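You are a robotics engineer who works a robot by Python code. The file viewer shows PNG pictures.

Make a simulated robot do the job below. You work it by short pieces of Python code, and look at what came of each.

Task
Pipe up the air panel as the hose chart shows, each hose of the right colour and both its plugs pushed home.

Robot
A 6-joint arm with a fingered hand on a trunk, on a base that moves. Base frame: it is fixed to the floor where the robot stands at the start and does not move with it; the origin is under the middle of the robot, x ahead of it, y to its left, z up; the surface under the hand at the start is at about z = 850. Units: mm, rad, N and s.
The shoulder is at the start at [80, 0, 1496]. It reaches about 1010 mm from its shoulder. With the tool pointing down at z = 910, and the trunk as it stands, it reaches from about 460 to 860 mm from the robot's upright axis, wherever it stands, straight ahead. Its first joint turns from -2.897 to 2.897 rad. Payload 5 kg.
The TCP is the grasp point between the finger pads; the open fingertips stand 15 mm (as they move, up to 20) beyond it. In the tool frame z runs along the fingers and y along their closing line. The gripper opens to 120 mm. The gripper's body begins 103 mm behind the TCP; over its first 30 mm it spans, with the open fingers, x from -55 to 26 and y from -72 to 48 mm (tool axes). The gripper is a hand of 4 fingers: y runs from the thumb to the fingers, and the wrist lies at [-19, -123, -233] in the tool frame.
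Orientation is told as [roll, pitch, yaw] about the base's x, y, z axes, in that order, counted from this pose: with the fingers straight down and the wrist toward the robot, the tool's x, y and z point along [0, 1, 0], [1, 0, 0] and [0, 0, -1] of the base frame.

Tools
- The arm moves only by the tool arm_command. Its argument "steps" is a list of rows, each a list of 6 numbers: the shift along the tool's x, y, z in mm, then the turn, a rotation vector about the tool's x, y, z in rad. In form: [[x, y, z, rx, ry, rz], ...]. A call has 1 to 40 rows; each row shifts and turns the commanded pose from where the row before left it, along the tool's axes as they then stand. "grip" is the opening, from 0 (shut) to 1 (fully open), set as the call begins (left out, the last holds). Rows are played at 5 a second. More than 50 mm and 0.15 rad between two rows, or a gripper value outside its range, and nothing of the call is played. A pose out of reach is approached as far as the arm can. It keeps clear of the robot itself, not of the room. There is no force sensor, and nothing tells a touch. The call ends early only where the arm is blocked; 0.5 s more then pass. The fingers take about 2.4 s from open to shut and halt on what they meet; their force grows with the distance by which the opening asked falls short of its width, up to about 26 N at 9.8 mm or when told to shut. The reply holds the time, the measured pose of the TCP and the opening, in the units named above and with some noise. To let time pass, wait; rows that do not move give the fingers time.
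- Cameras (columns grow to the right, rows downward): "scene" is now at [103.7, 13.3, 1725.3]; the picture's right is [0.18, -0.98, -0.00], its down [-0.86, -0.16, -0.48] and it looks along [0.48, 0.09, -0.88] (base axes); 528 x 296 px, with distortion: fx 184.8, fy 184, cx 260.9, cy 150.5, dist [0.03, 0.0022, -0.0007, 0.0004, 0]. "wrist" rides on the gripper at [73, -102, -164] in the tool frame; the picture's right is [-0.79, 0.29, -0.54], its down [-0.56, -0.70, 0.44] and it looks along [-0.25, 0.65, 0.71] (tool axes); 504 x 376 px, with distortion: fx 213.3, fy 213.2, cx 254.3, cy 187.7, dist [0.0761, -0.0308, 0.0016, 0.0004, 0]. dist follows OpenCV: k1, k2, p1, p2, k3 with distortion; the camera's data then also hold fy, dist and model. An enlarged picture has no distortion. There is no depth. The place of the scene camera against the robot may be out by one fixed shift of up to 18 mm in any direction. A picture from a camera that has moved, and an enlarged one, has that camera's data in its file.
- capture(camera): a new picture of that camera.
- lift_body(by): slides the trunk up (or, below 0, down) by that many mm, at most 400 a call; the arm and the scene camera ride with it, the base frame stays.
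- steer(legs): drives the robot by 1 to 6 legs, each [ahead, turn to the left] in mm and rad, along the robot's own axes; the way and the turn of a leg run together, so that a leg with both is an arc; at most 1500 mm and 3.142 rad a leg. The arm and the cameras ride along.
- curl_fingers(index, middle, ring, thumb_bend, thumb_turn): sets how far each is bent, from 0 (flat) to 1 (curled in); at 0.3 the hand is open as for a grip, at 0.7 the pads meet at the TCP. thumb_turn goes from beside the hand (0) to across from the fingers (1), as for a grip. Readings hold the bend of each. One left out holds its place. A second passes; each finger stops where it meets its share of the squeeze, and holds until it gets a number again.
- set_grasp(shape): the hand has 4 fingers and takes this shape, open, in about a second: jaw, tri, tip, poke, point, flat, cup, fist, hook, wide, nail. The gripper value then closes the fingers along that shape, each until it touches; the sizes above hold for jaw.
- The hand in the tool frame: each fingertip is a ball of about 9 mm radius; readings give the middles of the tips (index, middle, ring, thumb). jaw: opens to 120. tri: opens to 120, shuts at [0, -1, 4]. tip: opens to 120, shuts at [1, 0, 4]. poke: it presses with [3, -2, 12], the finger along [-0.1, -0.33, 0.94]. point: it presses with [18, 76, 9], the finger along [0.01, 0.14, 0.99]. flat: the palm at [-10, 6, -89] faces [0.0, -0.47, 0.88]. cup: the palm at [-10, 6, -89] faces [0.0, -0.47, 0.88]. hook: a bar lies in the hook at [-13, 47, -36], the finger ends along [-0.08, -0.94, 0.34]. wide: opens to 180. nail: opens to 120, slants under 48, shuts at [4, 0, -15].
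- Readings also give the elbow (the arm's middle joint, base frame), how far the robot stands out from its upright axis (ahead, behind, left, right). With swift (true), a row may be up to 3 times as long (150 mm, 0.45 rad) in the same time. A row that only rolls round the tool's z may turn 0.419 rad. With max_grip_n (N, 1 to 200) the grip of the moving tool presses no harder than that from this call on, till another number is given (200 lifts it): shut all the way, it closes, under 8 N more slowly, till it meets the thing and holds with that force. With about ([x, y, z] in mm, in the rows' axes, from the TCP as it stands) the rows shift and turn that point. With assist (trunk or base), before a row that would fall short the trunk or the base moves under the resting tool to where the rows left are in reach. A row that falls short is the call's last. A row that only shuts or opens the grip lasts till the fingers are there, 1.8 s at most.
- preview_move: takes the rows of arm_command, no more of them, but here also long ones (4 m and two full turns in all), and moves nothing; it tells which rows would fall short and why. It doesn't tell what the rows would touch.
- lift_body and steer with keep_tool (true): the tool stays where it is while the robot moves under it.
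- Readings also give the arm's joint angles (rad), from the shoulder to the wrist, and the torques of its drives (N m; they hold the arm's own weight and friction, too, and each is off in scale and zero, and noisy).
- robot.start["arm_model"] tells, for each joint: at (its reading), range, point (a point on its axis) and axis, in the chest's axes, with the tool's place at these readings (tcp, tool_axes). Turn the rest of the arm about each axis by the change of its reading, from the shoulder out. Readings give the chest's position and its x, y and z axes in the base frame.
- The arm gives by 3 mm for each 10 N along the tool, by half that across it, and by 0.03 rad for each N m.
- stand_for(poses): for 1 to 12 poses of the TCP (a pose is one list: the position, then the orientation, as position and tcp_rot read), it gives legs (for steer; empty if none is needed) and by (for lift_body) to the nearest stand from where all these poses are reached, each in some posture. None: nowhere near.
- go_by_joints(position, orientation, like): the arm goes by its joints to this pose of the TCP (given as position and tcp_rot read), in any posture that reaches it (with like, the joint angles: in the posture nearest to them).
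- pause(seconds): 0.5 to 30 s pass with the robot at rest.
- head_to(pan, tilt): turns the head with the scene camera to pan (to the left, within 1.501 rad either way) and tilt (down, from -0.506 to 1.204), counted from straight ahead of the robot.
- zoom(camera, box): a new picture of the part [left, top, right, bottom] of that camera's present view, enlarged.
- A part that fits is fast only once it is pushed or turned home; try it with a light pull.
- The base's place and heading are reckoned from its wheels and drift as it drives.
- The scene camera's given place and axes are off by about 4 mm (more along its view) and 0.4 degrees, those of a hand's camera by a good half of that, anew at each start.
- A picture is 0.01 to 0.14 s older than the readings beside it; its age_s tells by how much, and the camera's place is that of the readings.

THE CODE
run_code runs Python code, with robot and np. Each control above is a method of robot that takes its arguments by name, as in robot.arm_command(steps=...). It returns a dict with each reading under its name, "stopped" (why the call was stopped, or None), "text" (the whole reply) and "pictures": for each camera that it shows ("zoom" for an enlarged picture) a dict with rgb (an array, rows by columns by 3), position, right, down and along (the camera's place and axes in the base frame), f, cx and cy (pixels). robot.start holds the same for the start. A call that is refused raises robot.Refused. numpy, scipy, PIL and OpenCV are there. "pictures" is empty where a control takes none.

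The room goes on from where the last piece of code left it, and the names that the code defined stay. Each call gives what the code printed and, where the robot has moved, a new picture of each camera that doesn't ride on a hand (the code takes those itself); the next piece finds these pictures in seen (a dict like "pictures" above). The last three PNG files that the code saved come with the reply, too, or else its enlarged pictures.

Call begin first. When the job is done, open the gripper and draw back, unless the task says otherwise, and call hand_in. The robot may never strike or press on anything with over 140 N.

Request:
begin()

```text
The code runs in /workdir/runs/start0.
time: 0.0
position: [576.0, -152.9, 1104.3]
tcp_rot: [-0.001, 0.001, 0.001]
gripper_width: 119.5
shape: jaw
bend: [0.3, 0.3, 0.3, 0.3, 0.97]
fingertips: [[7.8, 68.0, 3.6], [-14.5, 68.9, 5.5], [-35.8, 68.4, -0.1], [-0.2, -69.5, 2.6]]
joint angles: [0.435, 0.281, 0.0, 2.108, 0.262, -1.782, -0.298]
joint torques: [0.25, 16.18, -0.06, 8.28, 0.4, 1.29, -0.03]
elbow: [216.7, -64.8, 1117.7]
trunk travel left (down, up): [-775.0, 65.0]
robot x, y, heading: [-1.2, -3.4, 0.0]
stands out: [667.0, 296.0, 338.0, 338.0]
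chest position: [0.2, 1.1, 1496.2]
chest axes: [[1.0, 0.0, -0.0001], [0.0, 1.0, 0.0001], [0.0001, -0.0001, 1.0]]
head pan, tilt: [0.18, 1.065]
at 0 s; pictures: scene
```

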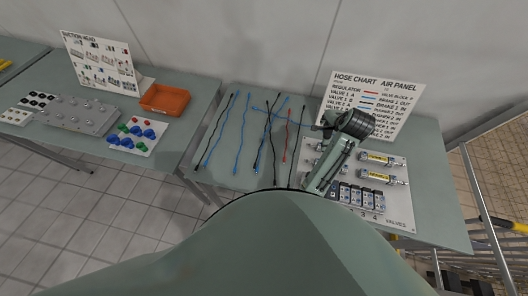

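```python
print(robot.start.keys())
print(robot.start['arm_model'])
from PIL import Image
def save(p,name,scale=1):
    im=Image.fromarray(np.asarray(p['rgb']).astype(np.uint8))
    if scale!=1: im=im.resize((int(im.width*scale),int(im.height*scale)),Image.LANCZOS)
    im.save(name)
r=robot.zoom(camera='scene',box=[310,60,435,145]); save(r['pictures']['zoom'],'a.png')
print({k:v for k,v in r['pictures']['zoom'].items() if k!='rgb'}, r['pictures']['zoom']['rgb'].shape)
r=robot.zoom(camera='scene',box=[180,80,330,200]); save(r['pictures']['zoom'],'b.png')
r=robot.capture(camera='wrist'); save(r['pictures']['wrist'],'c.png',2)
print(r['text'])
```

```text
dict_keys(['stopped', 'text', 'time', 'position', 'tcp_rot', 'gripper_width', 'shape', 'bend', 'fingertips', 'joint angles', 'joint torques', 'elbow', 'trunk travel left (down, up)', 'robot x, y, heading', 'stands out', 'chest position', 'chest axes', 'head pan, tilt', 'pictures', 'arm_model'])
{'at': [0.43511, 0.28152, 0.0, 2.10836, 0.26232, -1.78285, -0.29863], 'range': [[-2.86234, 2.86234], [-1.15192, 2.16421], [0.0, 0.0], [0.03491, 2.56563], [-2.86234, 2.86234], [-2.00713, 2.00713], [-3.00197, 3.00197]], 'point': [[79.9, 0.1, 105.1], [79.9, 0.1, 0.1], [110.7, -14.2, -117.2], [216.2, -63.3, -380.3], [309.2, -106.5, -327.2], [452.3, -173.0, -158.4], [494.5, -173.0, -214.3]], 'axis': [[0.0001, -0.0001, -1.0], [-0.4215, -0.9069, 0.0], [0.0, 0.0, 0.0], [-0.4215, -0.9069, 0.0], [0.6193, -0.2878, 0.7305], [-0.2352, -0.9557, -0.1771], [0.602, -0.0002, -0.7985]], 'slides': [False, False, False, False, False, False, False], 'tcp': [575.3, -153.6, -391.4], 'tool_axes': [[0.0003, 1.0, 0.0], [1.0, -0.0003, 0.0002], [0.0002, 0.0, -1.0]]}
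{'position': array([ 103.7,   13.3, 1725.3]), 'right': array([ 1.790e-01, -9.838e-01, -1.000e-04]), 'down': array([-0.8609, -0.1566, -0.4841]), 'along': array([ 0.4763,  0.0867, -0.875 ]), 'f': 646.5, 'cx': -117.4, 'cy': 314.4, 'age_s': 0.106} (296, 528, 3)
taken
at 0 s; pictures: a.png, b.png, c.png
```

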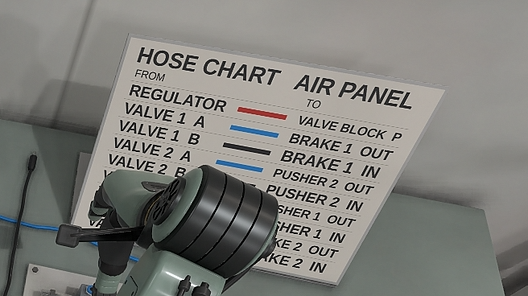

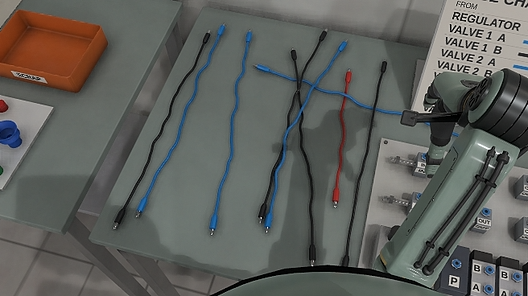

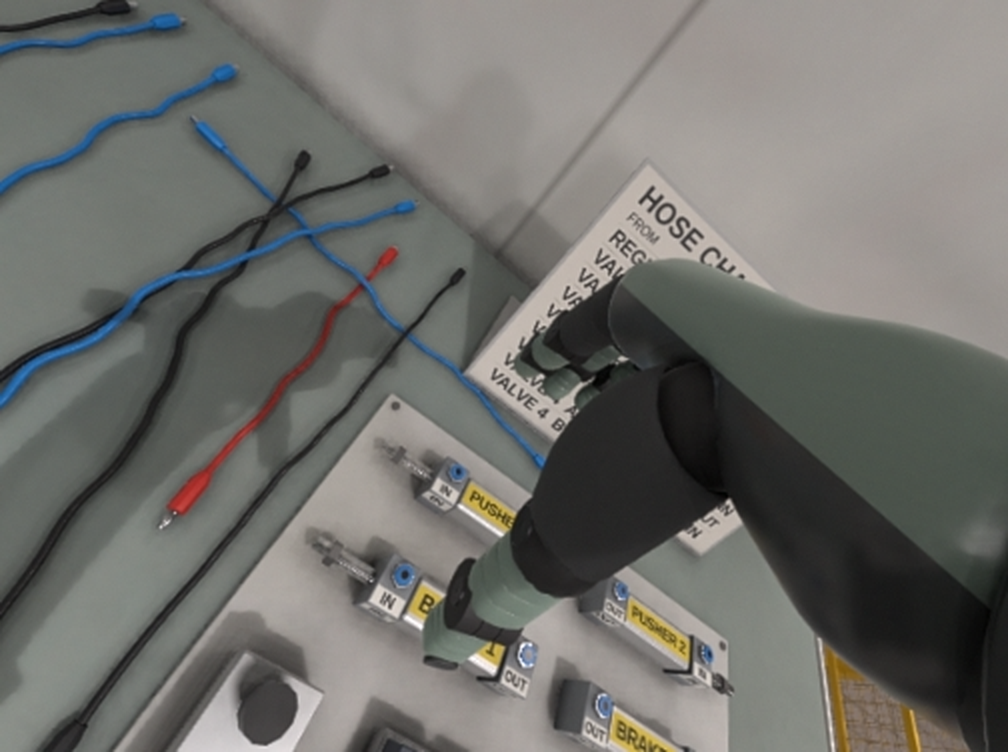

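```python
import cv2, time
from scipy.spatial.transform import Rotation as Rot
np.set_printoptions(precision=3,suppress=True,linewidth=160)
R0=np.array([[0,1,0],[1,0,0],[0,0,-1.]]).T
def rpy2R(rpy): return Rot.from_euler('xyz',rpy).as_matrix()@R0
def R2rpy(R): return Rot.from_matrix(R@R0.T).as_euler('xyz')
S={}
def upd(r):
    if 'position' in r:
        S['p']=np.array(r['position'],float); S['R']=rpy2R(r['tcp_rot']); S['r']=r
    return r
upd(robot.start)
def rows_to(p0,Ra,p1,Rb,step=45,astep=0.13,n=None):
    d=np.array(p1)-p0
    rv=Rot.from_matrix(Ra.T@Rb).as_rotvec()
    if n is None: n=int(max(1,np.ceil(np.linalg.norm(d)/step),np.ceil(np.linalg.norm(rv)/astep)))
    rows=[];R=Ra.copy()
    for i in range(n):
        rows.append(list(R.T@(d/n))+list(rv/n)); R=R@Rot.from_rotvec(rv/n).as_matrix()
    return [[float(x) for x in r] for r in rows]
r=robot.preview_move(steps=rows_to(S['p'],S['R'],[450,-520,1150],S['R']))
print(r['text'])
r=upd(robot.arm_command(steps=rows_to(S['p'],S['R'],[450,-520,1150],S['R'])))
print(r['text'])
r=robot.head_to(pan=-0.15,tilt=1.0); print(r['text'])
```

```text
every row is in reach
fingertips at the last pose, as now bent (base frame): [[517.0, -513.0, 1145.0], [518.0, -535.0, 1144.0], [518.0, -557.0, 1149.0], [380.0, -521.0, 1147.0]]
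time: 2.5
position: [448.2, -518.9, 1150.4]
tcp_rot: [0.001, 0.001, 0.001]
gripper_width: 119.9
shape: jaw
bend: [0.3, 0.3, 0.3, 0.3, 0.97]
fingertips: [[7.8, 68.0, 3.6], [-14.5, 68.9, 5.5], [-35.8, 68.4, -0.1], [-0.2, -69.5, 2.6]]
joint angles: [1.145, 0.712, 0.0, 1.494, 0.607, -1.848, -0.866]
joint torques: [0.23, 24.85, -0.45, 8.41, 0.83, 0.97, 0.04]
elbow: [200.8, -268.1, 1212.3]
joints allow a turn about the tool's z of: [2.094, -0.524]
trunk travel left (down, up): [-775.0, 65.0]
robot x, y, heading: [-1.2, -3.4, 0.0]
stands out: [540.0, 296.0, 338.0, 593.0]
chest position: [0.5, 0.9, 1495.6]
chest axes: [[1.0, 0.0, -0.0004], [0.0, 1.0, -0.0004], [0.0004, 0.0004, 1.0]]
head pan, tilt: [0.18, 1.065]
time: 3.7
position: [447.9, -519.1, 1150.2]
tcp_rot: [-0.001, 0.001, 0.001]
gripper_width: 119.9
shape: jaw
bend: [0.3, 0.3, 0.3, 0.3, 0.97]
fingertips: [[7.8, 68.0, 3.6], [-14.5, 68.9, 5.5], [-35.8, 68.4, -0.1], [-0.2, -69.5, 2.6]]
joint angles: [1.143, 0.71, 0.0, 1.496, 0.606, -1.848, -0.866]
joint torques: [0.05, 25.84, -0.11, 8.12, 0.9, 0.8, 0.0]
elbow: [200.8, -268.1, 1212.3]
trunk travel left (down, up): [-775.0, 65.0]
robot x, y, heading: [-1.2, -3.4, 0.0]
stands out: [540.0, 296.0, 338.0, 593.0]
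chest position: [-0.3, 1.1, 1495.1]
chest axes: [[1.0, 0.0, -0.0001], [0.0, 1.0, 0.0001], [0.0001, -0.0001, 1.0]]
head pan, tilt: [-0.148, 1.0]
at 4 s; pictures: scene
```

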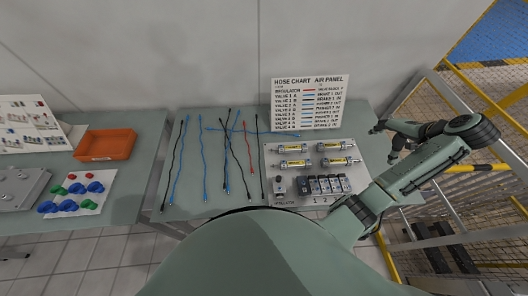

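```python
def zoom(cam,box,name=None,scale=2):
    r=robot.zoom(camera=cam,box=[float(b) for b in box]); p=r['pictures']['zoom']
    if name: save(p,name,scale)
    return p
Z1=zoom('scene',[255,70,365,136],'a.png')
Z2=zoom('scene',[255,135,375,210],'b.png')
Z3=zoom('scene',[140,100,320,215],'c.png')
for z in (Z1,Z2,Z3): print({k:v for k,v in z.items() if k!='rgb'})
```

```text
{'position': array([ 109.3,  -12. , 1730.4]), 'right': array([-0.148, -0.989,  0.   ]), 'down': array([-0.832,  0.124, -0.54 ]), 'along': array([ 0.534, -0.08 , -0.841]), 'f': 829.8, 'cx': 45.7, 'cy': 360.6, 'age_s': 0.12}
{'position': array([ 109.3,  -12. , 1730.4]), 'right': array([-0.148, -0.989,  0.   ]), 'down': array([-0.832,  0.124, -0.54 ]), 'along': array([ 0.534, -0.08 , -0.841]), 'f': 728.3, 'cx': 53.3, 'cy': 61.2, 'age_s': 0.12}
{'position': array([ 109.3,  -12. , 1730.4]), 'right': array([-0.148, -0.989,  0.   ]), 'down': array([-0.832,  0.124, -0.54 ]), 'along': array([ 0.534, -0.08 , -0.841]), 'f': 475.4, 'cx': 341.8, 'cy': 130.0, 'age_s': 0.12}
at 4 s; pictures: a.png, b.png, c.png
```

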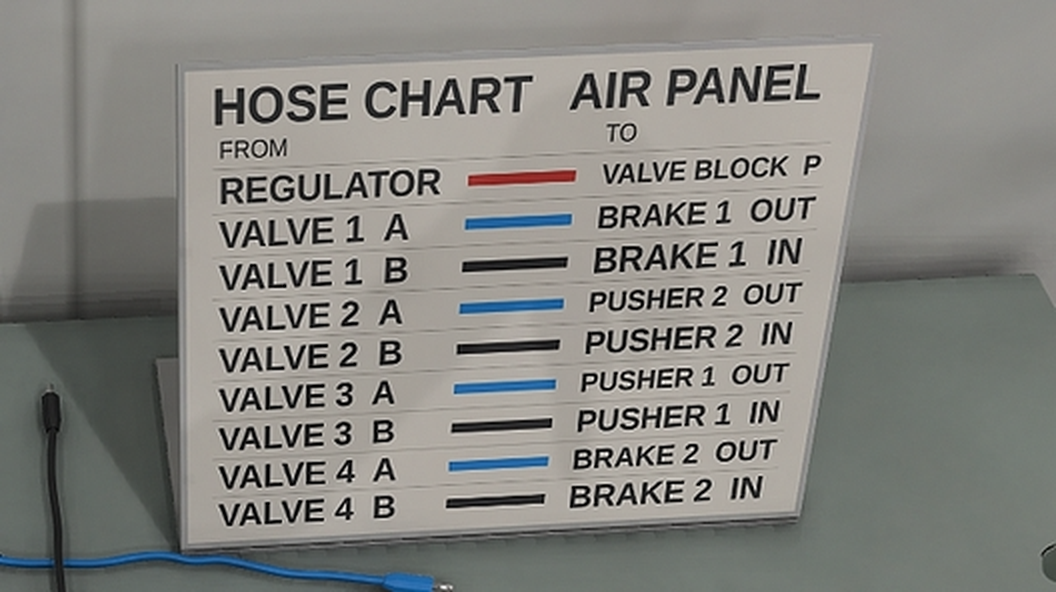

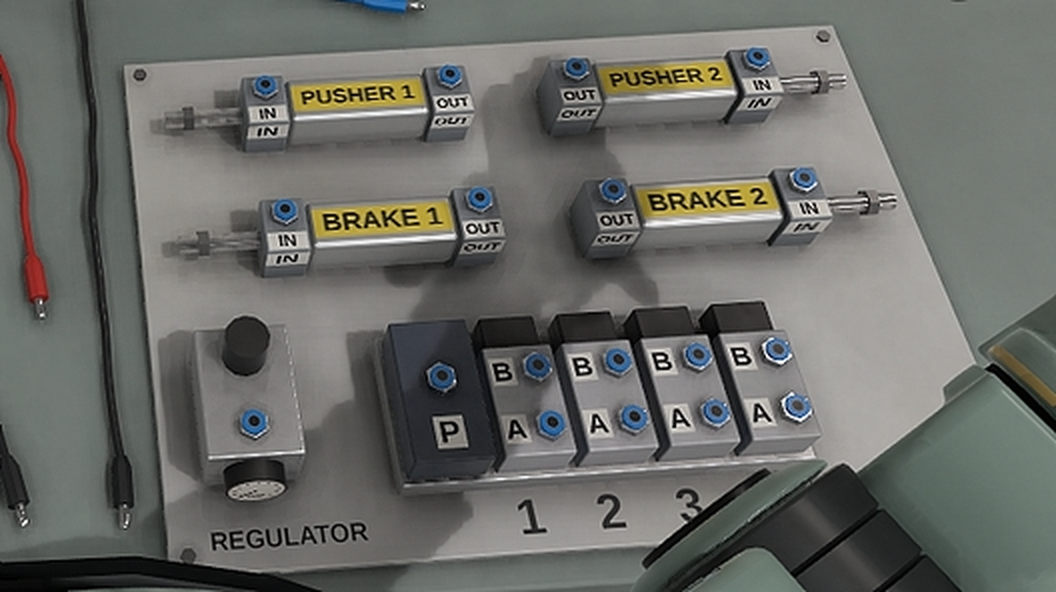

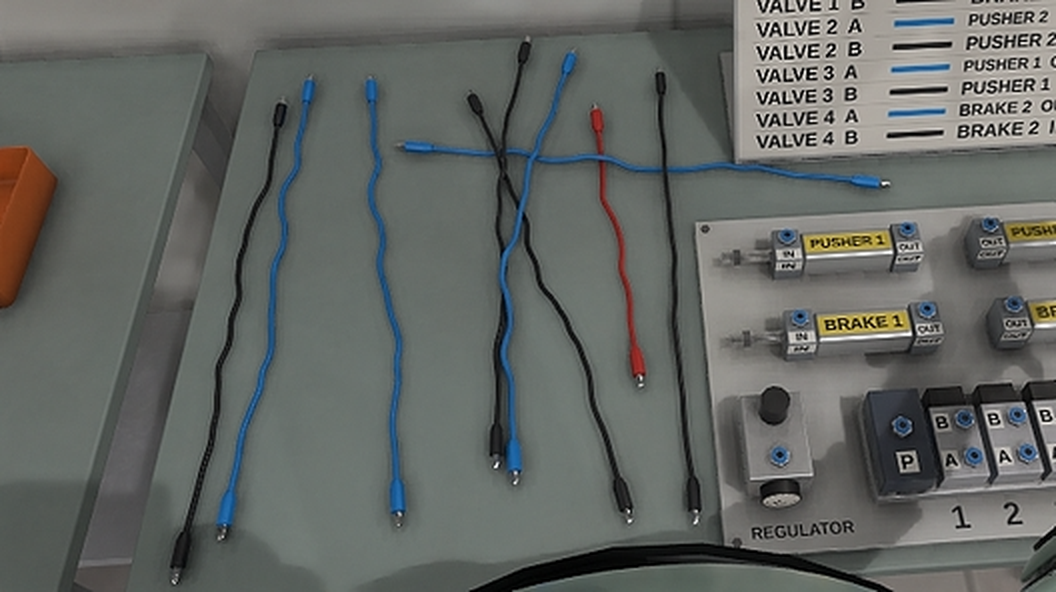

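```python
def ray(p,u,v):
    if 'dist' in p and p.get('dist') is not None:
        K=np.array([[p['f'],0,p['cx']],[0,p.get('fy',p['f']),p['cy']],[0,0,1.]])
        x,y=cv2.undistortPoints(np.array([[[u,v]]],float),K,np.array(p['dist'],float))[0,0]
    else:
        x=(u-p['cx'])/p['f']; y=(v-p['cy'])/p['f']
    d=np.array(p['right'])*x+np.array(p['down'])*y+np.array(p['along'])
    return np.array(p['position'],float),d/np.linalg.norm(d)
def onz(p,u,v,z):
    o,d=ray(p,u,v); return o+d*(z-o[2])/d[2]
for n,(u,v) in dict(k1n=(175,583),k1f=(281,98),b1n=(221,541),b1f=(310,74),b2n=(398,527),b2f=(371,74),k2n=(495,470),k2f=(527,37),b3n=(516,485),b3f=(574,47),k3n=(630,522),k3f=(470,88),rn=(641,387),rf=(594,102),k4n=(696,525),k4f=(659,68),b4l=(397,146),b4r=(890,184),tl=(257,50),tnl=(127,590),tfront=(900,570)).items():
    print(n,onz(Z3,u/2,v/2,855))
for n,(u,v) in dict(p1in=(265,85),p1out=(450,75),p2out=(576,68),p2in=(757,58),b1in=(285,210),b1out=(479,198),b2out=(612,190),b2in=(803,179),reg=(254,422),P=(441,377),B1=(538,366),B2=(618,361),B3=(697,355),B4=(777,350),A1=(551,423),A2=(634,418),A3=(715,412),A4=(796,407)).items():
    print(n,onz(Z2,u/2,v/2,900))
for n,(u,v) in dict(c1=(124,66),c2=(833,27),c3=(170,570)).items(): print(n,onz(Z2,u/2,v/2,856))
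print(seen['scene'].keys())
for sh in ['tip','tri','nail']:
    r=robot.set_grasp(shape=sh); print(sh,r['bend'],r['fingertips'],r['gripper_width'])
```

```text
k1n [391.842 407.725 855.   ]
k1f [972.443 359.275 855.   ]
b1n [424.472 371.095 855.   ]
b1f [1008.083  326.532  855.   ]
b2n [413.562 210.274 855.   ]
b2f [996.807 251.029 855.   ]
k2n [455.545 119.05  855.   ]
k2f [1032.909   54.073  855.   ]
b3n [437.697  99.94  855.   ]
b3f [1006.111   -4.274  855.   ]
k3n [386.446  -2.979 855.   ]
k3f [954.781 129.142 855.   ]
rn [521.296 -30.096 855.   ]
rf [909.122 -20.451 855.   ]
k4n [374.606 -63.228 855.   ]
k4f [ 953.734 -106.817  855.   ]
b4l [874.451 217.291 855.   ]
b4r [ 733.279 -345.873  855.   ]
tl [1060.514  395.965  855.   ]
tnl [391.881 449.356 855.   ]
tfront [ 306.798 -239.419  855.   ]
p1in [ 650.981 -203.204  900.   ]
p1out [ 640.27  -331.541  900.   ]
p2out [ 633.073 -419.664  900.   ]
p2in [ 622.611 -547.216  900.   ]
b1in [ 552.45  -195.824  900.   ]
b1out [ 542.479 -323.548  900.   ]
b2out [ 535.418 -411.813  900.   ]
b2in [ 524.837 -539.482  900.   ]
reg [ 413.019 -146.523  900.   ]
P [ 424.423 -264.99   900.   ]
B1 [ 422.638 -325.629  900.   ]
B2 [ 418.57 -375.14  900.  ]
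B3 [ 415.209 -424.483  900.   ]
B4 [ 411.109 -474.41   900.   ]
A1 [ 386.16  -322.121  900.   ]
A2 [ 381.845 -372.303  900.   ]
A3 [ 378.296 -421.727  900.   ]
A4 [ 374.126 -471.129  900.   ]
c1 [ 711.388 -114.765  856.   ]
c2 [ 668.375 -642.47   856.   ]
c3 [345.693 -85.468 856.   ]
dict_keys(['position', 'right', 'down', 'along', 'f', 'cx', 'cy', 'fy', 'dist', 'model', 'age_s', 'rgb'])
tip [0.32, 0.92, 0.92, 0.3, 0.97] [[0.7, 63.7, 4.9], [-12.0, -4.2, -53.7], [-32.5, -9.8, -60.1], [-0.4, -70.5, 2.3]] 116.0
tri [0.31, 0.34, 0.95, 0.3, 0.97] [[10.9, 68.5, 4.2], [-12.7, 62.3, 4.9], [-33.0, -7.5, -64.7], [-0.4, -70.5, 2.3]] 115.9
nail [0.31, 0.91, 0.95, 0.3, 0.97] [[-0.3, 67.0, 4.2], [-11.2, -2.8, -52.6], [-33.0, -7.5, -64.7], [-0.4, -70.5, 2.3]] 117.3
at 6 s; pictures: scene
```

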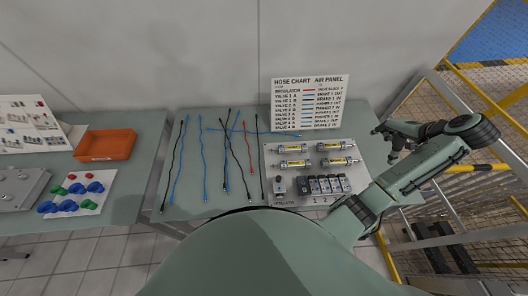

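```python
def cap(cam='wrist',name=None,scale=2):
    p=robot.capture(camera=cam)['pictures'][cam]
    if name: save(p,name,scale)
    return p
Z6=[[0,0,0,0,0,0]]
for sh,nm in [('nail','a.png'),('tip','b.png'),('tri','c.png')]:
    r=robot.set_grasp(shape=sh)
    for g in [0.4,0.25,0.12,0.0]:
        r=upd(robot.arm_command(steps=Z6*2,grip=g)); print(sh,g,r['bend'],r['fingertips'],r['gripper_width'])
        if g==0.12: p=cap('wrist',nm)
print({k:v for k,v in p.items() if k!='rgb'})
```

```text
nail 0.4 [0.64, 0.93, 0.95, 0.42, 1.0] [[2.2, 33.0, -15.1], [-12.4, -4.7, -54.8], [-33.0, -7.5, -64.7], [3.7, -34.9, -15.2]] 48.1
nail 0.25 [0.71, 0.93, 0.95, 0.48, 1.0] [[3.6, 24.1, -15.0], [-11.0, -4.8, -55.1], [-33.0, -7.5, -64.7], [3.6, -25.1, -17.3]] 30.5
nail 0.12 [0.73, 0.93, 0.95, 0.48, 1.0] [[4.5, 16.2, -13.9], [-10.4, -3.5, -56.0], [-33.0, -7.5, -64.7], [2.8, -17.1, -15.6]] 13.6
nail 0.0 [0.76, 0.96, 0.98, 0.55, 1.0] [[6.3, 4.7, -14.7], [-11.6, -4.9, -60.8], [-32.8, -8.4, -70.5], [3.4, -8.2, -16.1]] 0.1
tip 0.4 [0.53, 0.93, 0.95, 0.54, 1.0] [[1.5, 33.1, 4.7], [-10.6, -3.8, -55.3], [-32.9, -7.9, -64.5], [-0.3, -34.0, 3.4]] 47.6
tip 0.25 [0.6, 0.93, 0.95, 0.59, 1.0] [[0.5, 23.2, 5.1], [-10.6, -3.8, -55.3], [-32.9, -7.9, -64.5], [-0.2, -25.2, 2.9]] 31.0
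tip 0.12 [0.64, 0.93, 0.95, 0.66, 1.0] [[1.5, 16.3, 5.5], [-10.7, -3.7, -55.7], [-32.5, -8.2, -65.4], [0.3, -17.0, 3.9]] 12.7
tip 0.0 [0.7, 0.96, 0.98, 0.7, 1.0] [[2.2, 5.2, 5.4], [-11.2, -4.8, -60.9], [-33.9, -8.1, -69.7], [-1.3, -7.6, 3.6]] 0.0
tri 0.4 [0.54, 0.55, 0.95, 0.54, 1.0] [[11.3, 33.4, 5.4], [-11.8, 32.4, 3.1], [-32.9, -7.9, -65.0], [0.1, -34.5, 4.2]] 47.9
tri 0.25 [0.6, 0.6, 0.95, 0.61, 1.0] [[11.0, 24.4, 4.7], [-10.5, 24.8, 5.2], [-32.6, -8.4, -65.7], [-0.2, -24.7, 3.7]] 28.3
tri 0.12 [0.64, 0.65, 0.95, 0.66, 1.0] [[11.3, 15.7, 5.3], [-12.0, 16.1, 5.2], [-32.6, -8.4, -65.7], [-0.1, -16.4, 3.4]] 12.8
tri 0.0 [0.71, 0.71, 0.98, 0.7, 1.0] [[12.2, 3.8, 5.3], [-9.0, 3.8, 2.5], [-32.7, -8.2, -70.5], [0.8, -4.1, 1.9]] 0.3
{'position': array([ 346.4, -446. , 1313.5]), 'right': array([ 0.289, -0.789,  0.542]), 'down': array([-0.7  , -0.56 , -0.443]), 'along': array([ 0.653, -0.251, -0.714]), 'f': 213.3, 'cx': 254.3, 'cy': 187.7, 'fy': 213.2, 'dist': array([ 0.076, -0.031,  0.002,  0.   ,  0.   ]), 'model': 'radial', 'age_s': 0.112}
at 29 s; pictures: scene, a.png, b.png, c.png
```

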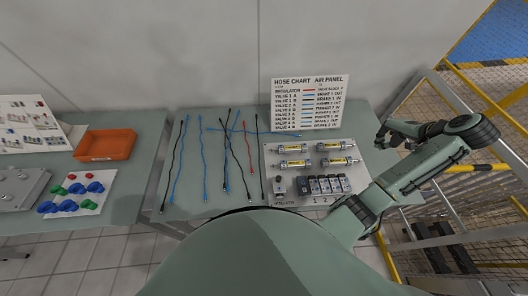

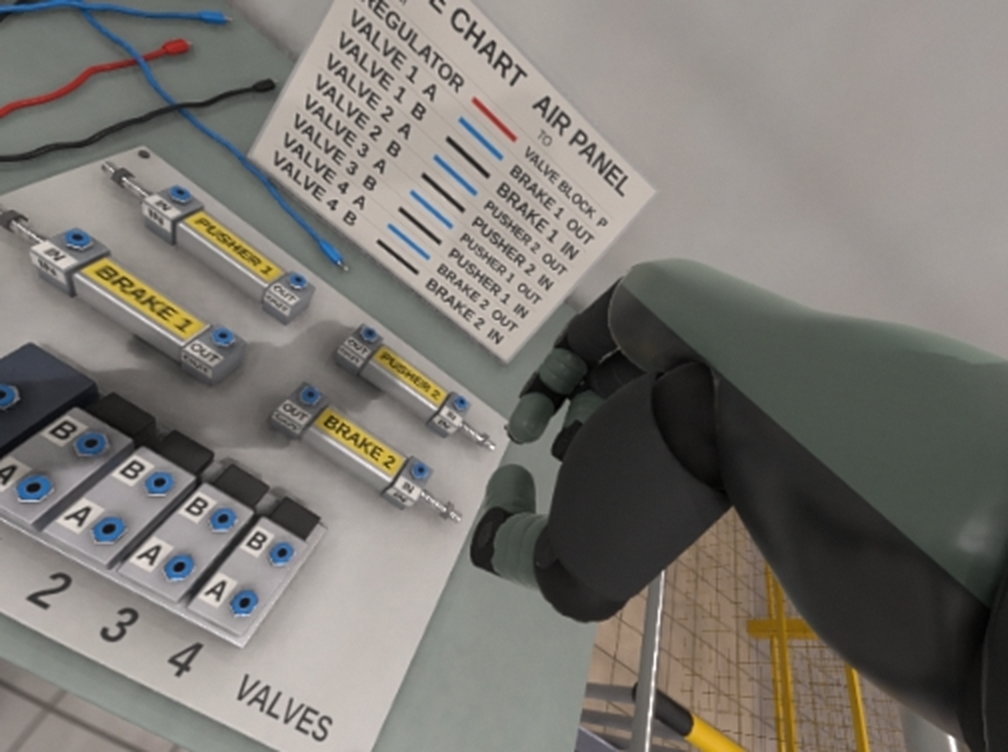

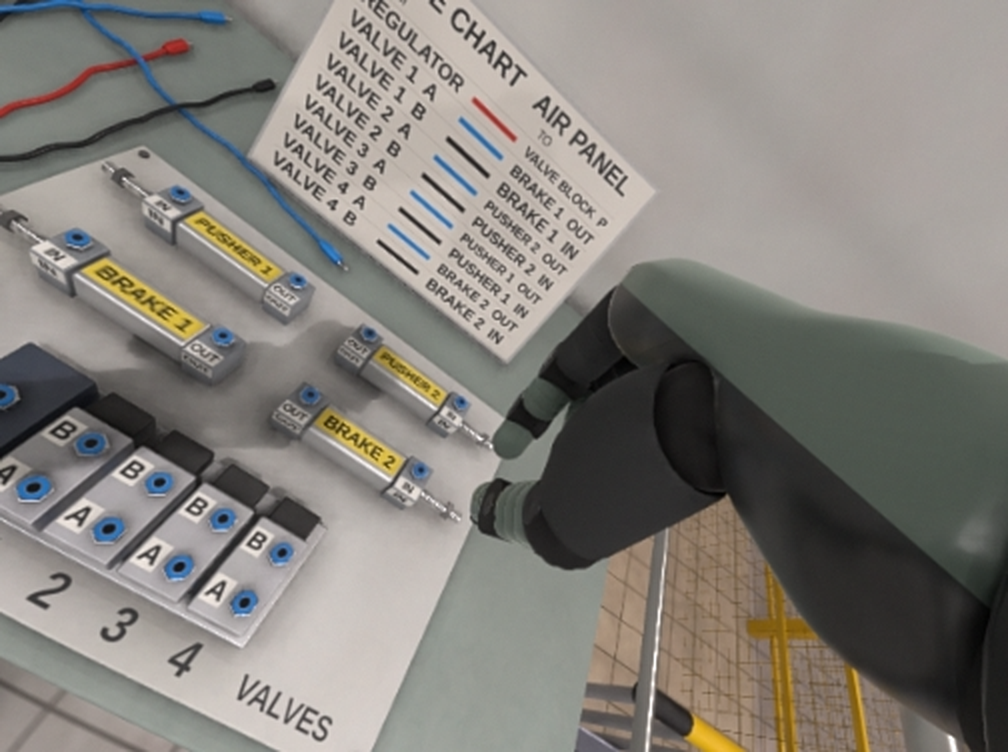

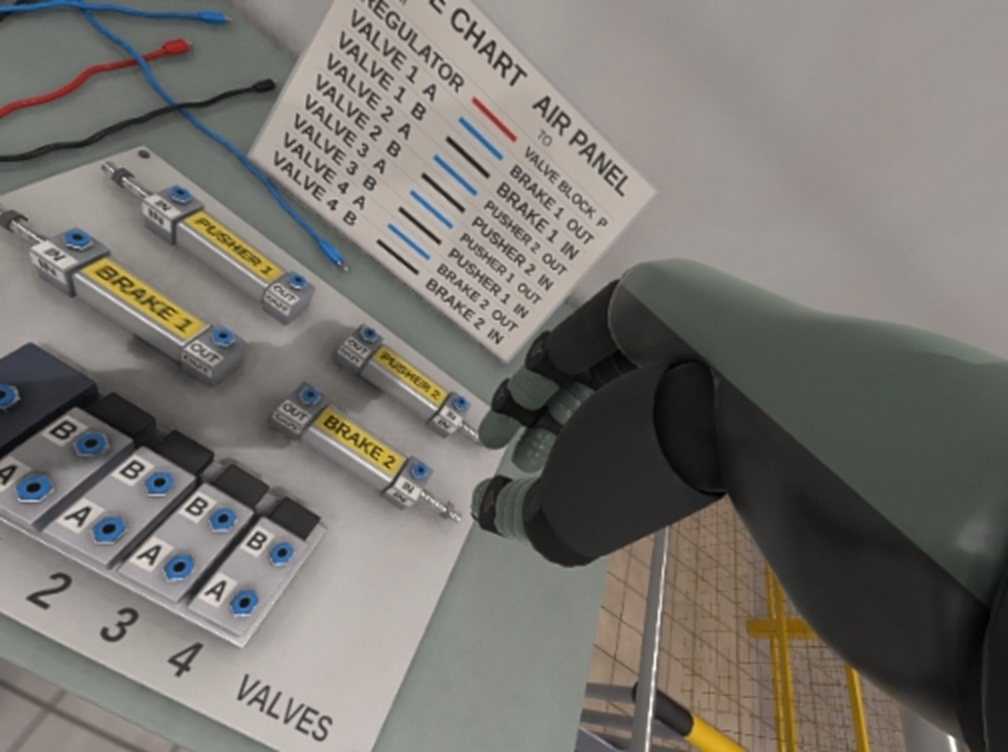

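```python
AM=robot.start['arm_model']
q_at=np.array(AM['at']); AX=np.array(AM['axis'],float); PT=np.array(AM['point'],float); RG=np.array(AM['range'])
for i in range(7):
    if i!=2: AX[i]/=np.linalg.norm(AX[i])
TCP0=np.array(AM['tcp']); TA0=np.array(AM['tool_axes']).T
u_,_,vt_=np.linalg.svd(TA0); TA0=u_@vt_
JI=[0,1,3,4,5,6]
def rod(a,t):
    K=np.array([[0,-a[2],a[1]],[a[2],0,-a[0]],[-a[1],a[0],0]]); return np.eye(3)+np.sin(t)*K+(1-np.cos(t))*K@K
def fk_chest(q,full=False):
    R=np.eye(3);t=np.zeros(3);pts=[];axs=[]
    for i in JI:
        pts.append(R@PT[i]+t); axs.append(R@AX[i])
        Ri=rod(AX[i],q[i]-q_at[i]); ti=PT[i]-Ri@PT[i]
        t=R@ti+t; R=R@Ri
    if full: return R@TCP0+t,R@TA0,np.array(pts),np.array(axs)
    return R@TCP0+t,R@TA0
def chest(r=None):
    r=r or S['r']; return np.array(r['chest position'],float),np.array(r['chest axes'],float).T
def ik(p,R,q0,ch=None,it=60):
    cp,cR=ch or chest()
    pc=cR.T@(np.array(p)-cp); Rc=cR.T@R
    q=np.array(q0,float).copy()
    for k in range(it):
        pp,RR,pts,axs=fk_chest(q,True)
        e=np.r_[(pc-pp)/300,Rot.from_matrix(Rc@RR.T).as_rotvec()]
        if np.linalg.norm(e)<1e-4: return q,True
        J=np.vstack([np.cross(axs,pp-pts).T/300,axs.T])
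        dq=J.T@np.linalg.solve(J@J.T+1e-4*np.eye(6),e)
        m=np.abs(dq).max()
        if m>0.4: dq*=0.4/m
        q[JI]+=dq
    return q,False
def margin(q): return min(min(q[i]-RG[i,0],RG[i,1]-q[i]) for i in JI)
def wrapq(q):
    q=q.copy()
    for i in (0,4,6,5,1,3): q[i]=(q[i]+np.pi)%(2*np.pi)-np.pi
    return q
def ik_all(p,R,ch=None):
    out=[]
    cp,cR=ch or chest(); pc=cR.T@(np.array(p)-cp)
    a=-np.arctan2(pc[1],pc[0]-80)
    for s in ([a,0.6,0,1.5,0,-1.2,0],[a,0.6,0,1.5,0,1.2,0],[a,0.6,0,1.5,1.6,-1.2,0],[a,0.6,0,1.5,-1.6,-1.2,0]):
        q,ok=ik(p,R,s,ch)
        if ok:
            q=wrapq(q)
            q2=q.copy(); 
            if not any(np.abs(q-o).max()<0.02 for o in out): out.append(q)
    # flipped wrist
    for q in list(out):
        q2=q.copy(); q2[4]+=np.pi;q2[5]*=-1;q2[6]+=np.pi
        q2,ok=ik(p,R,q2,ch)
        if ok:
            q2=wrapq(q2)
            if not any(np.abs(q2-o).max()<0.02 for o in out): out.append(q2)
    return sorted(out,key=lambda q:-margin(q))
r=S['r']; q=np.array(r['joint angles']); cp,cR=chest()
pp,RR,pts,axs=fk_chest(q,True); print(cR@pp+cp,r['position'],R2rpy(cR@RR),r['tcp_rot']); print(pts+cp)
print([ (q,margin(q)) for q in ik_all(S['p'],S['R'])])
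```

```text
[ 447.744 -517.304 1149.072] [447.9, -519.3, 1150.2] [0.001 0.    0.001] [-0.001, 0.001, 0.001]
[[  79.5      1.    1600.2  ]
 [  79.509    1.004 1495.2  ]
 [ 201.8   -267.219 1211.647]
 [ 247.673 -367.774 1245.102]
 [ 324.84  -537.013 1382.204]
 [ 367.024 -536.955 1326.292]]
[(array([ 1.143,  0.715,  0.   ,  1.49 , -2.537,  1.847,  2.274]), np.float64(0.16011935552761258)), (array([ 1.144,  0.715,  0.   ,  1.49 ,  0.604, -1.847, -0.868]), np.float64(0.16004552732736155))]
at 29 s; pictures: none, as the robot has not moved
```

```python
def unit(v): v=np.array(v,float); return v/np.linalg.norm(v)
def R_pick(az,th,sg=1):
    # plug lies with its tip toward azimuth az; in the tool frame the plug points (sg*cos th,0,sin th)
    d=np.array([np.cos(az),np.sin(az),0]); dn=np.array([0,0,-1.])
    z=d*np.sin(th)+dn*np.cos(th); x=sg*(d*np.cos(th)-dn*np.sin(th)); return np.c_[x,np.cross(z,x),z]
def R_ins(az,th,sg=1):
    # plug points down; fingers point horizontally toward azimuth az
    h=np.array([np.cos(az),np.sin(az),0]); dn=np.array([0,0,-1.])
    z=dn*np.sin(th)+h*np.cos(th); x=sg*(dn*np.cos(th)-h*np.sin(th)); return np.c_[x,np.cross(z,x),z]
def best(p,R,ch=None):
    s=ik_all(p,R,ch)
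    return max([margin(q) for q in s]) if s else -9
t0=time.time()
th=np.radians(38)
azs=np.arange(-180,180,30)
for bx in (0,-150):
  ch=(np.array([bx,0,1496.]),np.eye(3))
  print('base',bx,azs)
  for sg in (1,-1):
    for n,p in dict(reg=[413,-146,935],A4=[374,-471,935],p1in=[651,-203,935],p2in=[622,-547,935]).items():
        print(' ins',sg,n,' '.join('%5.2f'%best(p,R_ins(np.radians(a),th,sg),ch) for a in azs))
    for n,p in dict(near=[440,100,860],mid=[650,100,860],far=[950,100,860]).items():
        print(' pick',sg,n,' '.join('%5.2f'%best(p,R_pick(np.radians(a),th,sg),ch) for a in azs))
print(time.time()-t0)
```

```text
base 0 [-180 -150 -120  -90  -60  -30    0   30   60   90  120  150]
 ins 1 reg -0.23  0.04  0.40  0.51  0.42  0.50  0.18 -0.19 -0.43 -0.54 -0.51 -0.41
 ins 1 A4  0.35  0.70  0.86  0.77  0.70  0.36  0.07 -9.00 -9.00 -9.00 -9.00 -9.00
 ins 1 p1in -9.00 -9.00  0.65  1.07  0.91  0.85  0.53  0.26 -9.00 -9.00 -9.00 -9.00
 ins 1 p2in -9.00 -9.00  0.52  0.98  0.77 -9.00 -9.00 -9.00 -9.00 -9.00 -9.00 -9.00
 pick 1 near  0.04 -0.03 -0.08 -0.17 -0.16  0.01  0.35  0.69  0.65  0.75  0.52  0.22
 pick 1 mid -9.00 -9.00 -9.00 -9.00 -9.00  0.39  0.62  1.10  1.08  1.07  0.74 -9.00
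 pick 1 far -9.00 -9.00 -9.00 -9.00 -9.00 -9.00 -9.00 -9.00 -9.00 -9.00 -9.00 -9.00
 ins -1 reg -0.29 -0.37 -0.41 -0.29 -0.00  0.46  0.51  0.54  0.58  0.20 -0.06 -0.22
 ins -1 A4 -9.00 -9.00 -9.00  0.31  0.72  0.82  0.91  0.77  0.45 -9.00 -9.00 -9.00
 ins -1 p1in -9.00 -9.00 -9.00 -9.00  0.31  0.69  0.97  0.99  0.95  0.52 -9.00 -9.00
 ins -1 p2in -9.00 -9.00 -9.00 -9.00 -9.00  0.73  0.93 -9.00 -9.00 -9.00 -9.00 -9.00
 pick -1 near -0.21 -0.07  0.17  0.52  0.67  0.60  0.66  0.38  0.02 -0.20 -0.28 -0.27
 pick -1 mid -9.00 -9.00  0.53  0.81  1.12  1.04  0.93  0.53 -9.00 -9.00 -9.00 -9.00
 pick -1 far -9.00 -9.00 -9.00 -9.00 -9.00 -9.00 -9.00 -9.00 -9.00 -9.00 -9.00 -9.00
base -150 [-180 -150 -120  -90  -60  -30    0   30   60   90  120  150]
 ins 1 reg -9.00  0.17  0.49  0.82  0.66  0.71  0.46  0.07 -0.11 -9.00 -9.00 -9.00
 ins 1 A4 -9.00  0.69  1.08  1.04  0.90  0.63 -9.00 -9.00 -9.00 -9.00 -9.00 -9.00
 ins 1 p1in -9.00 -9.00 -9.00  0.74  1.09  0.81 -9.00 -9.00 -9.00 -9.00 -9.00 -9.00
 ins 1 p2in -9.00 -9.00 -9.00 -9.00 -9.00 -9.00 -9.00 -9.00 -9.00 -9.00 -9.00 -9.00
 pick 1 near -9.00 -9.00 -9.00 -9.00 -9.00  0.25  0.58  0.95  0.92  1.03  0.65 -9.00
 pick 1 mid -9.00 -9.00 -9.00 -9.00 -9.00 -9.00 -9.00  0.84  0.85 -9.00 -9.00 -9.00
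 pick 1 far -9.00 -9.00 -9.00 -9.00 -9.00 -9.00 -9.00 -9.00 -9.00 -9.00 -9.00 -9.00
 ins -1 reg -9.00 -9.00 -9.00  0.00  0.11  0.53  0.74  0.74  0.89  0.47  0.27 -9.00
 ins -1 A4 -9.00 -9.00 -9.00 -9.00  0.69  0.92  1.10  1.05 -9.00 -9.00 -9.00 -9.00
 ins -1 p1in -9.00 -9.00 -9.00 -9.00 -9.00  0.25  0.79  1.04  0.48 -9.00 -9.00 -9.00
 ins -1 p2in -9.00 -9.00 -9.00 -9.00 -9.00 -9.00 -9.00 -9.00 -9.00 -9.00 -9.00 -9.00
 pick -1 near -9.00 -9.00  0.41  0.72  0.96  0.88  0.90  0.47  0.19 -9.00 -9.00 -9.00
 pick -1 mid -9.00 -9.00 -9.00 -9.00  0.75  0.88  0.55 -9.00 -9.00 -9.00 -9.00 -9.00
 pick -1 far -9.00 -9.00 -9.00 -9.00 -9.00 -9.00 -9.00 -9.00 -9.00 -9.00 -9.00 -9.00
19.351516008377075
at 29 s; pictures: none, as the robot has not moved
```

```python
S['pc']=S['p'].copy(); S['Rc']=S['R'].copy()
def path_check(p0,Ra,p1,Rb,q0=None,n=8,ch=None):
    q=np.array(S['r']['joint angles']) if q0 is None else q0
    rv=Rot.from_matrix(Ra.T@Rb).as_rotvec(); m=9
    for i in range(1,n+1):
        t=i/n
        q,ok=ik(p0+(np.array(p1)-p0)*t,Ra@Rot.from_rotvec(rv*t).as_matrix(),q,ch)
        if not ok: return -9,q
        m=min(m,margin(q))
    return m,q
def show(r): print('t',r.get('time'),'p',r['position'],'rpy',r['tcp_rot'],'w',r['gripper_width'],'q',r['joint angles'],'stopped',r['stopped'])
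def move(p,R=None,step=45,astep=0.13,n=None,grip=None,quiet=False,hold=0,force=False,**kw):
    # from the commanded pose
    p=np.array(p,float); R=S['Rc'] if R is None else R
    m,q=path_check(S['pc'],S['Rc'],p,R)
    if m<0.01 and not force: raise RuntimeError('path margin %.2f q=%s'%(m,q))
    rows=rows_to(S['pc'],S['Rc'],p,R,step,astep,n)+Z6*hold
    if grip is not None: kw['grip']=float(grip)
    for i in range(0,len(rows),40):
        r=upd(robot.arm_command(steps=rows[i:i+40],**kw))
        if r['stopped']: break
    S['pc']=p.copy(); S['Rc']=R.copy()
    err=S['p']-p; ea=Rot.from_matrix(S['R']@R.T).as_rotvec()
    if r['stopped'] or np.linalg.norm(err)>12:
        print('!!',r['text']); S['pc']=S['p'].copy(); S['Rc']=S['R'].copy()
    if not quiet: print('at',S['p'],'err',err,ea,'w',r['gripper_width'],'margin %.2f'%m)
    return r
robot.set_grasp(shape='tip'); upd(robot.arm_command(steps=Z6,grip=0.3))
r=move([520,-100,1100],R0)
r=move([500,60,960],R0)
p=cap('wrist','a.png'); print(r['text'])
```

```text
at [ 520.8 -100.8 1097.9] err [ 0.8 -0.8 -2.1] [-0.004  0.001  0.   ] w 36.2 margin 0.09
at [503.4  60.1 959.5] err [ 3.4  0.1 -0.5] [-0.004  0.001  0.   ] w 36.2 margin 0.24
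time: 36.2
position: [503.4, 60.1, 959.5]
tcp_rot: [-0.004, 0.001, 0.0]
gripper_width: 36.2
shape: tip
bend: [0.57, 0.93, 0.95, 0.58, 1.0]
fingertips: [[0.5, 26.8, 5.3], [-10.3, -3.9, -55.2], [-32.8, -8.3, -65.4], [0.3, -28.2, 2.2]]
joint angles: [-0.136, -0.148, 0.0, 2.147, -0.087, -1.36, 0.127]
joint torques: [0.25, 7.13, -0.18, 10.32, -0.13, 1.39, -0.06]
elbow: [58.7, -4.7, 1091.6]
joints allow a turn about the tool's z of: [1.222, -1.571]
trunk travel left (down, up): [-775.0, 65.0]
robot x, y, heading: [-1.2, -3.4, 0.0]
stands out: [561.0, 296.0, 338.0, 338.0]
chest position: [-0.7, -0.6, 1496.0]
chest axes: [[1.0, -0.0001, -0.0001], [0.0001, 1.0, -0.0002], [0.0001, 0.0002, 1.0]]
head pan, tilt: [-0.148, 1.0]
at 36 s; pictures: scene, a.png
```

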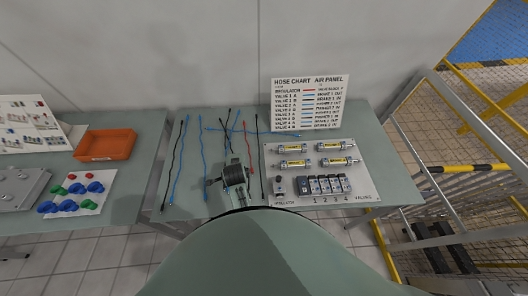

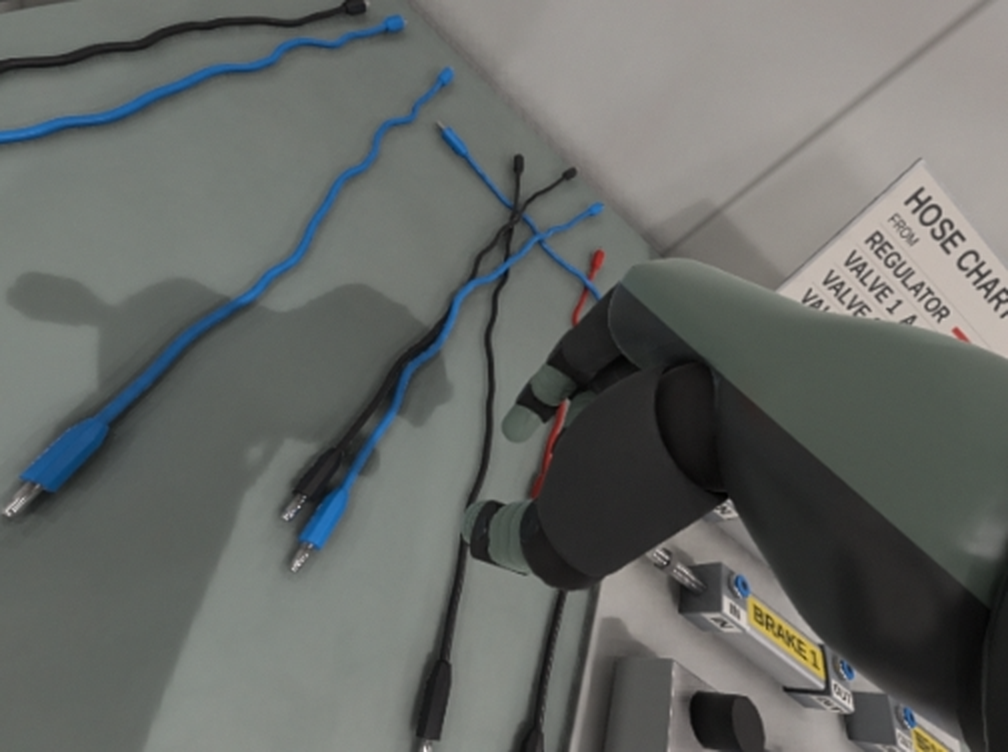

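```python
W1=zoom('wrist',[120,210,200,295],'a.png')
W2=zoom('wrist',[0,195,80,270],'b.png')
Z4=zoom('scene',[265,160,355,210],'c.png')
for z in (W1,W2,Z4): print({k:v for k,v in z.items() if k!='rgb'},z['rgb'].shape)
```

```text
{'position': array([ 402.3,  133.4, 1123.1]), 'right': array([ 0.288, -0.788,  0.543]), 'down': array([-0.701, -0.56 , -0.441]), 'along': array([ 0.652, -0.254, -0.715]), 'f': 963.5, 'cx': 668.2, 'cy': -97.9, 'age_s': 0.12} (376, 504, 3)
{'position': array([ 402.3,  133.4, 1123.1]), 'right': array([ 0.288, -0.788,  0.543]), 'down': array([-0.701, -0.56 , -0.441]), 'along': array([ 0.652, -0.254, -0.715]), 'f': 1109.2, 'cx': 1312.8, 'cy': -34.2, 'age_s': 0.12} (376, 504, 3)
{'position': array([ 109.4,  -11.6, 1730.4]), 'right': array([-0.148, -0.989,  0.   ]), 'down': array([-0.832,  0.124, -0.54 ]), 'along': array([ 0.534, -0.08 , -0.841]), 'f': 1093.0, 'cx': -24.2, 'cy': -56.4, 'age_s': 0.103} (296, 528, 3)
at 36 s; pictures: a.png, b.png, c.png
```

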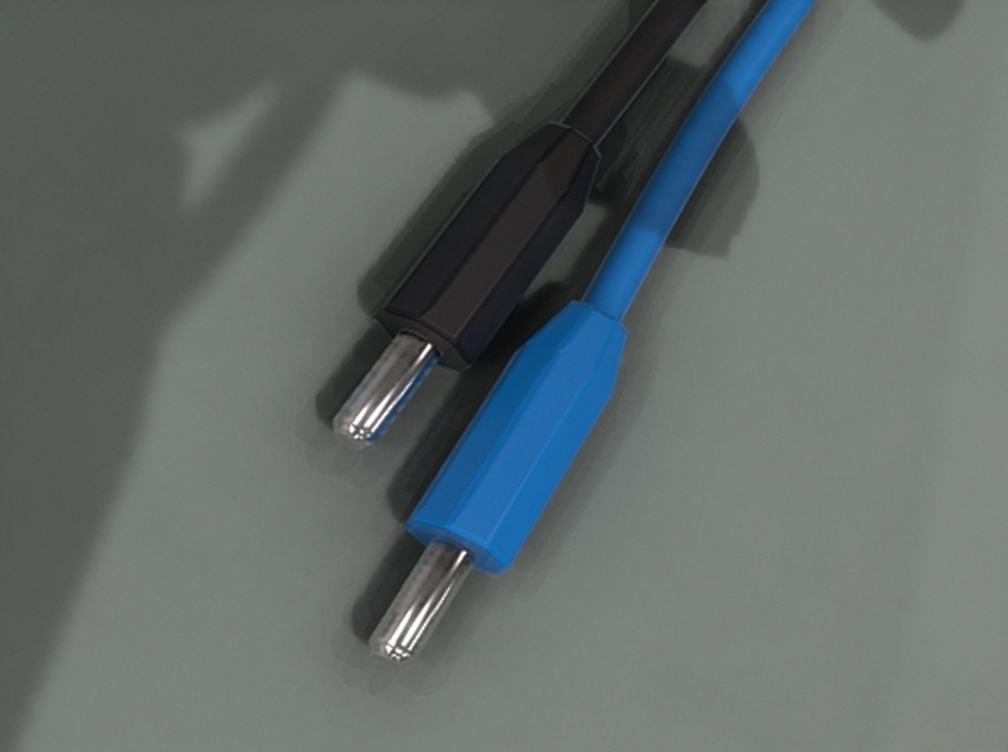

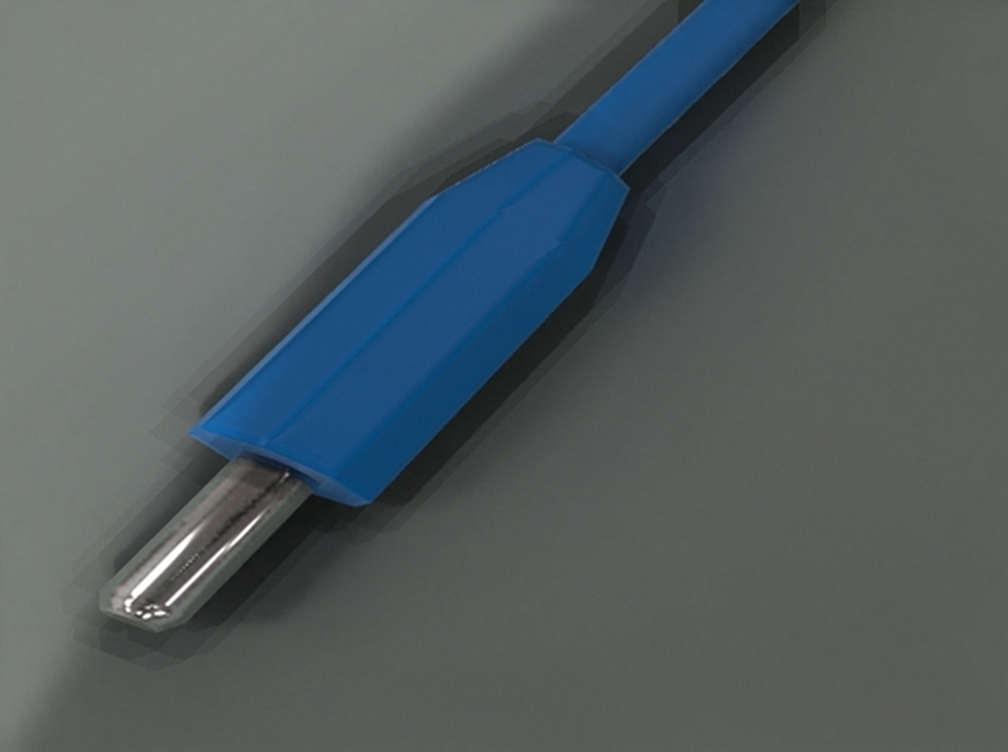

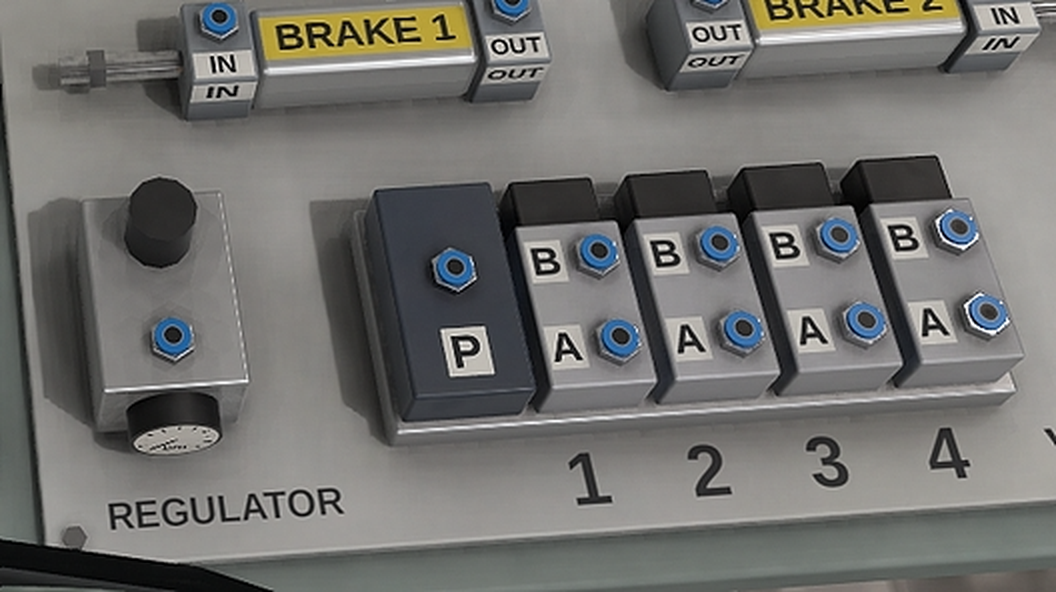

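```python
pts=[onz(W1,u/2,v/2,857) for u,v in [(392,648),(452,548),(572,378),(605,312)]]
print(pts,[np.linalg.norm(p-pts[0]) for p in pts])
print(np.linalg.norm(onz(W1,408/2,525/2,857)-onz(W1,505/2,570/2,857)), np.linalg.norm(onz(W1,400/2,590/2,857)-onz(W1,447/2,608/2,857)))
def proj(p,X):
    X=np.atleast_2d(X)-np.array(p['position'])
    c=np.c_[X@np.array(p['right']),X@np.array(p['down']),X@np.array(p['along'])]
    if p.get('dist') is not None:
        K=np.array([[p['f'],0,p['cx']],[0,p.get('fy',p['f']),p['cy']],[0,0,1.]])
        uv=cv2.projectPoints(c.reshape(-1,1,3),np.zeros(3),np.zeros(3),K,np.array(p['dist'],float))[0].reshape(-1,2)
    else: uv=np.c_[p['f']*c[:,0]/c[:,2]+p['cx'],p['f']*c[:,1]/c[:,2]+p['cy']]
    return uv
PORT={n:onz(Z2,u/2,v/2,900) for n,(u,v) in dict(p1in=(265,85),p1out=(450,75),p2out=(576,68),p2in=(757,58),b1in=(285,210),b1out=(479,198),b2out=(612,190),b2in=(803,179),reg=(254,422),P=(441,377),B1=(538,366),B2=(618,361),B3=(697,355),B4=(777,350),A1=(551,423),A2=(634,418),A3=(715,412),A4=(796,407)).items()}
r=move([500,60,1020],R0)
r=move([520,-400,1020],R0)
p=cap('wrist','a.png')
for n in PORT: print(n,proj(p,PORT[n]))
uv=proj(p,PORT['B1'])[0]
zoom('wrist',[uv[0]-42,uv[1]-32,uv[0]+42,uv[1]+32],'b.png');
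```

```text
[array([448.429, 107.768, 857.   ]), array([460.695, 107.931, 857.   ]), array([484.712, 106.269, 857.   ]), array([494.084, 107.09 , 857.   ])] [np.float64(0.0), np.float64(12.267187412061427), np.float64(36.314544694767136), np.float64(45.66012200185594)]
12.794876112808396 5.869142187577242
at [ 502.7   57.6 1018. ] err [ 2.7 -2.4 -2. ] [-0.001 -0.001  0.001] w 36.2 margin 0.28
at [ 520.3 -400.9 1023.1] err [ 0.3 -0.9  3.1] [-0.001  0.001  0.001] w 36.2 margin 0.28
p1in [[128.694 117.781]]
p1out [[200.074 172.622]]
p2out [[241.968 204.991]]
p2in [[296.154 247.286]]
b1in [[ 65.164 154.194]]
b1out [[160.484 217.548]]
b2out [[214.509 254.54 ]]
b2in [[282.229 302.835]]
reg [[-94.901 224.196]]
P [[ 18.111 291.081]]
B1 [[ 85.53  321.856]]
B2 [[132.399 347.015]]
B3 [[175.141 369.371]]
B4 [[214.308 391.376]]
A1 [[ 46.149 369.175]]
A2 [[100.908 396.779]]
A3 [[150.576 420.045]]
A4 [[195.311 441.974]]
at 40 s; pictures: scene, a.png, b.png
```

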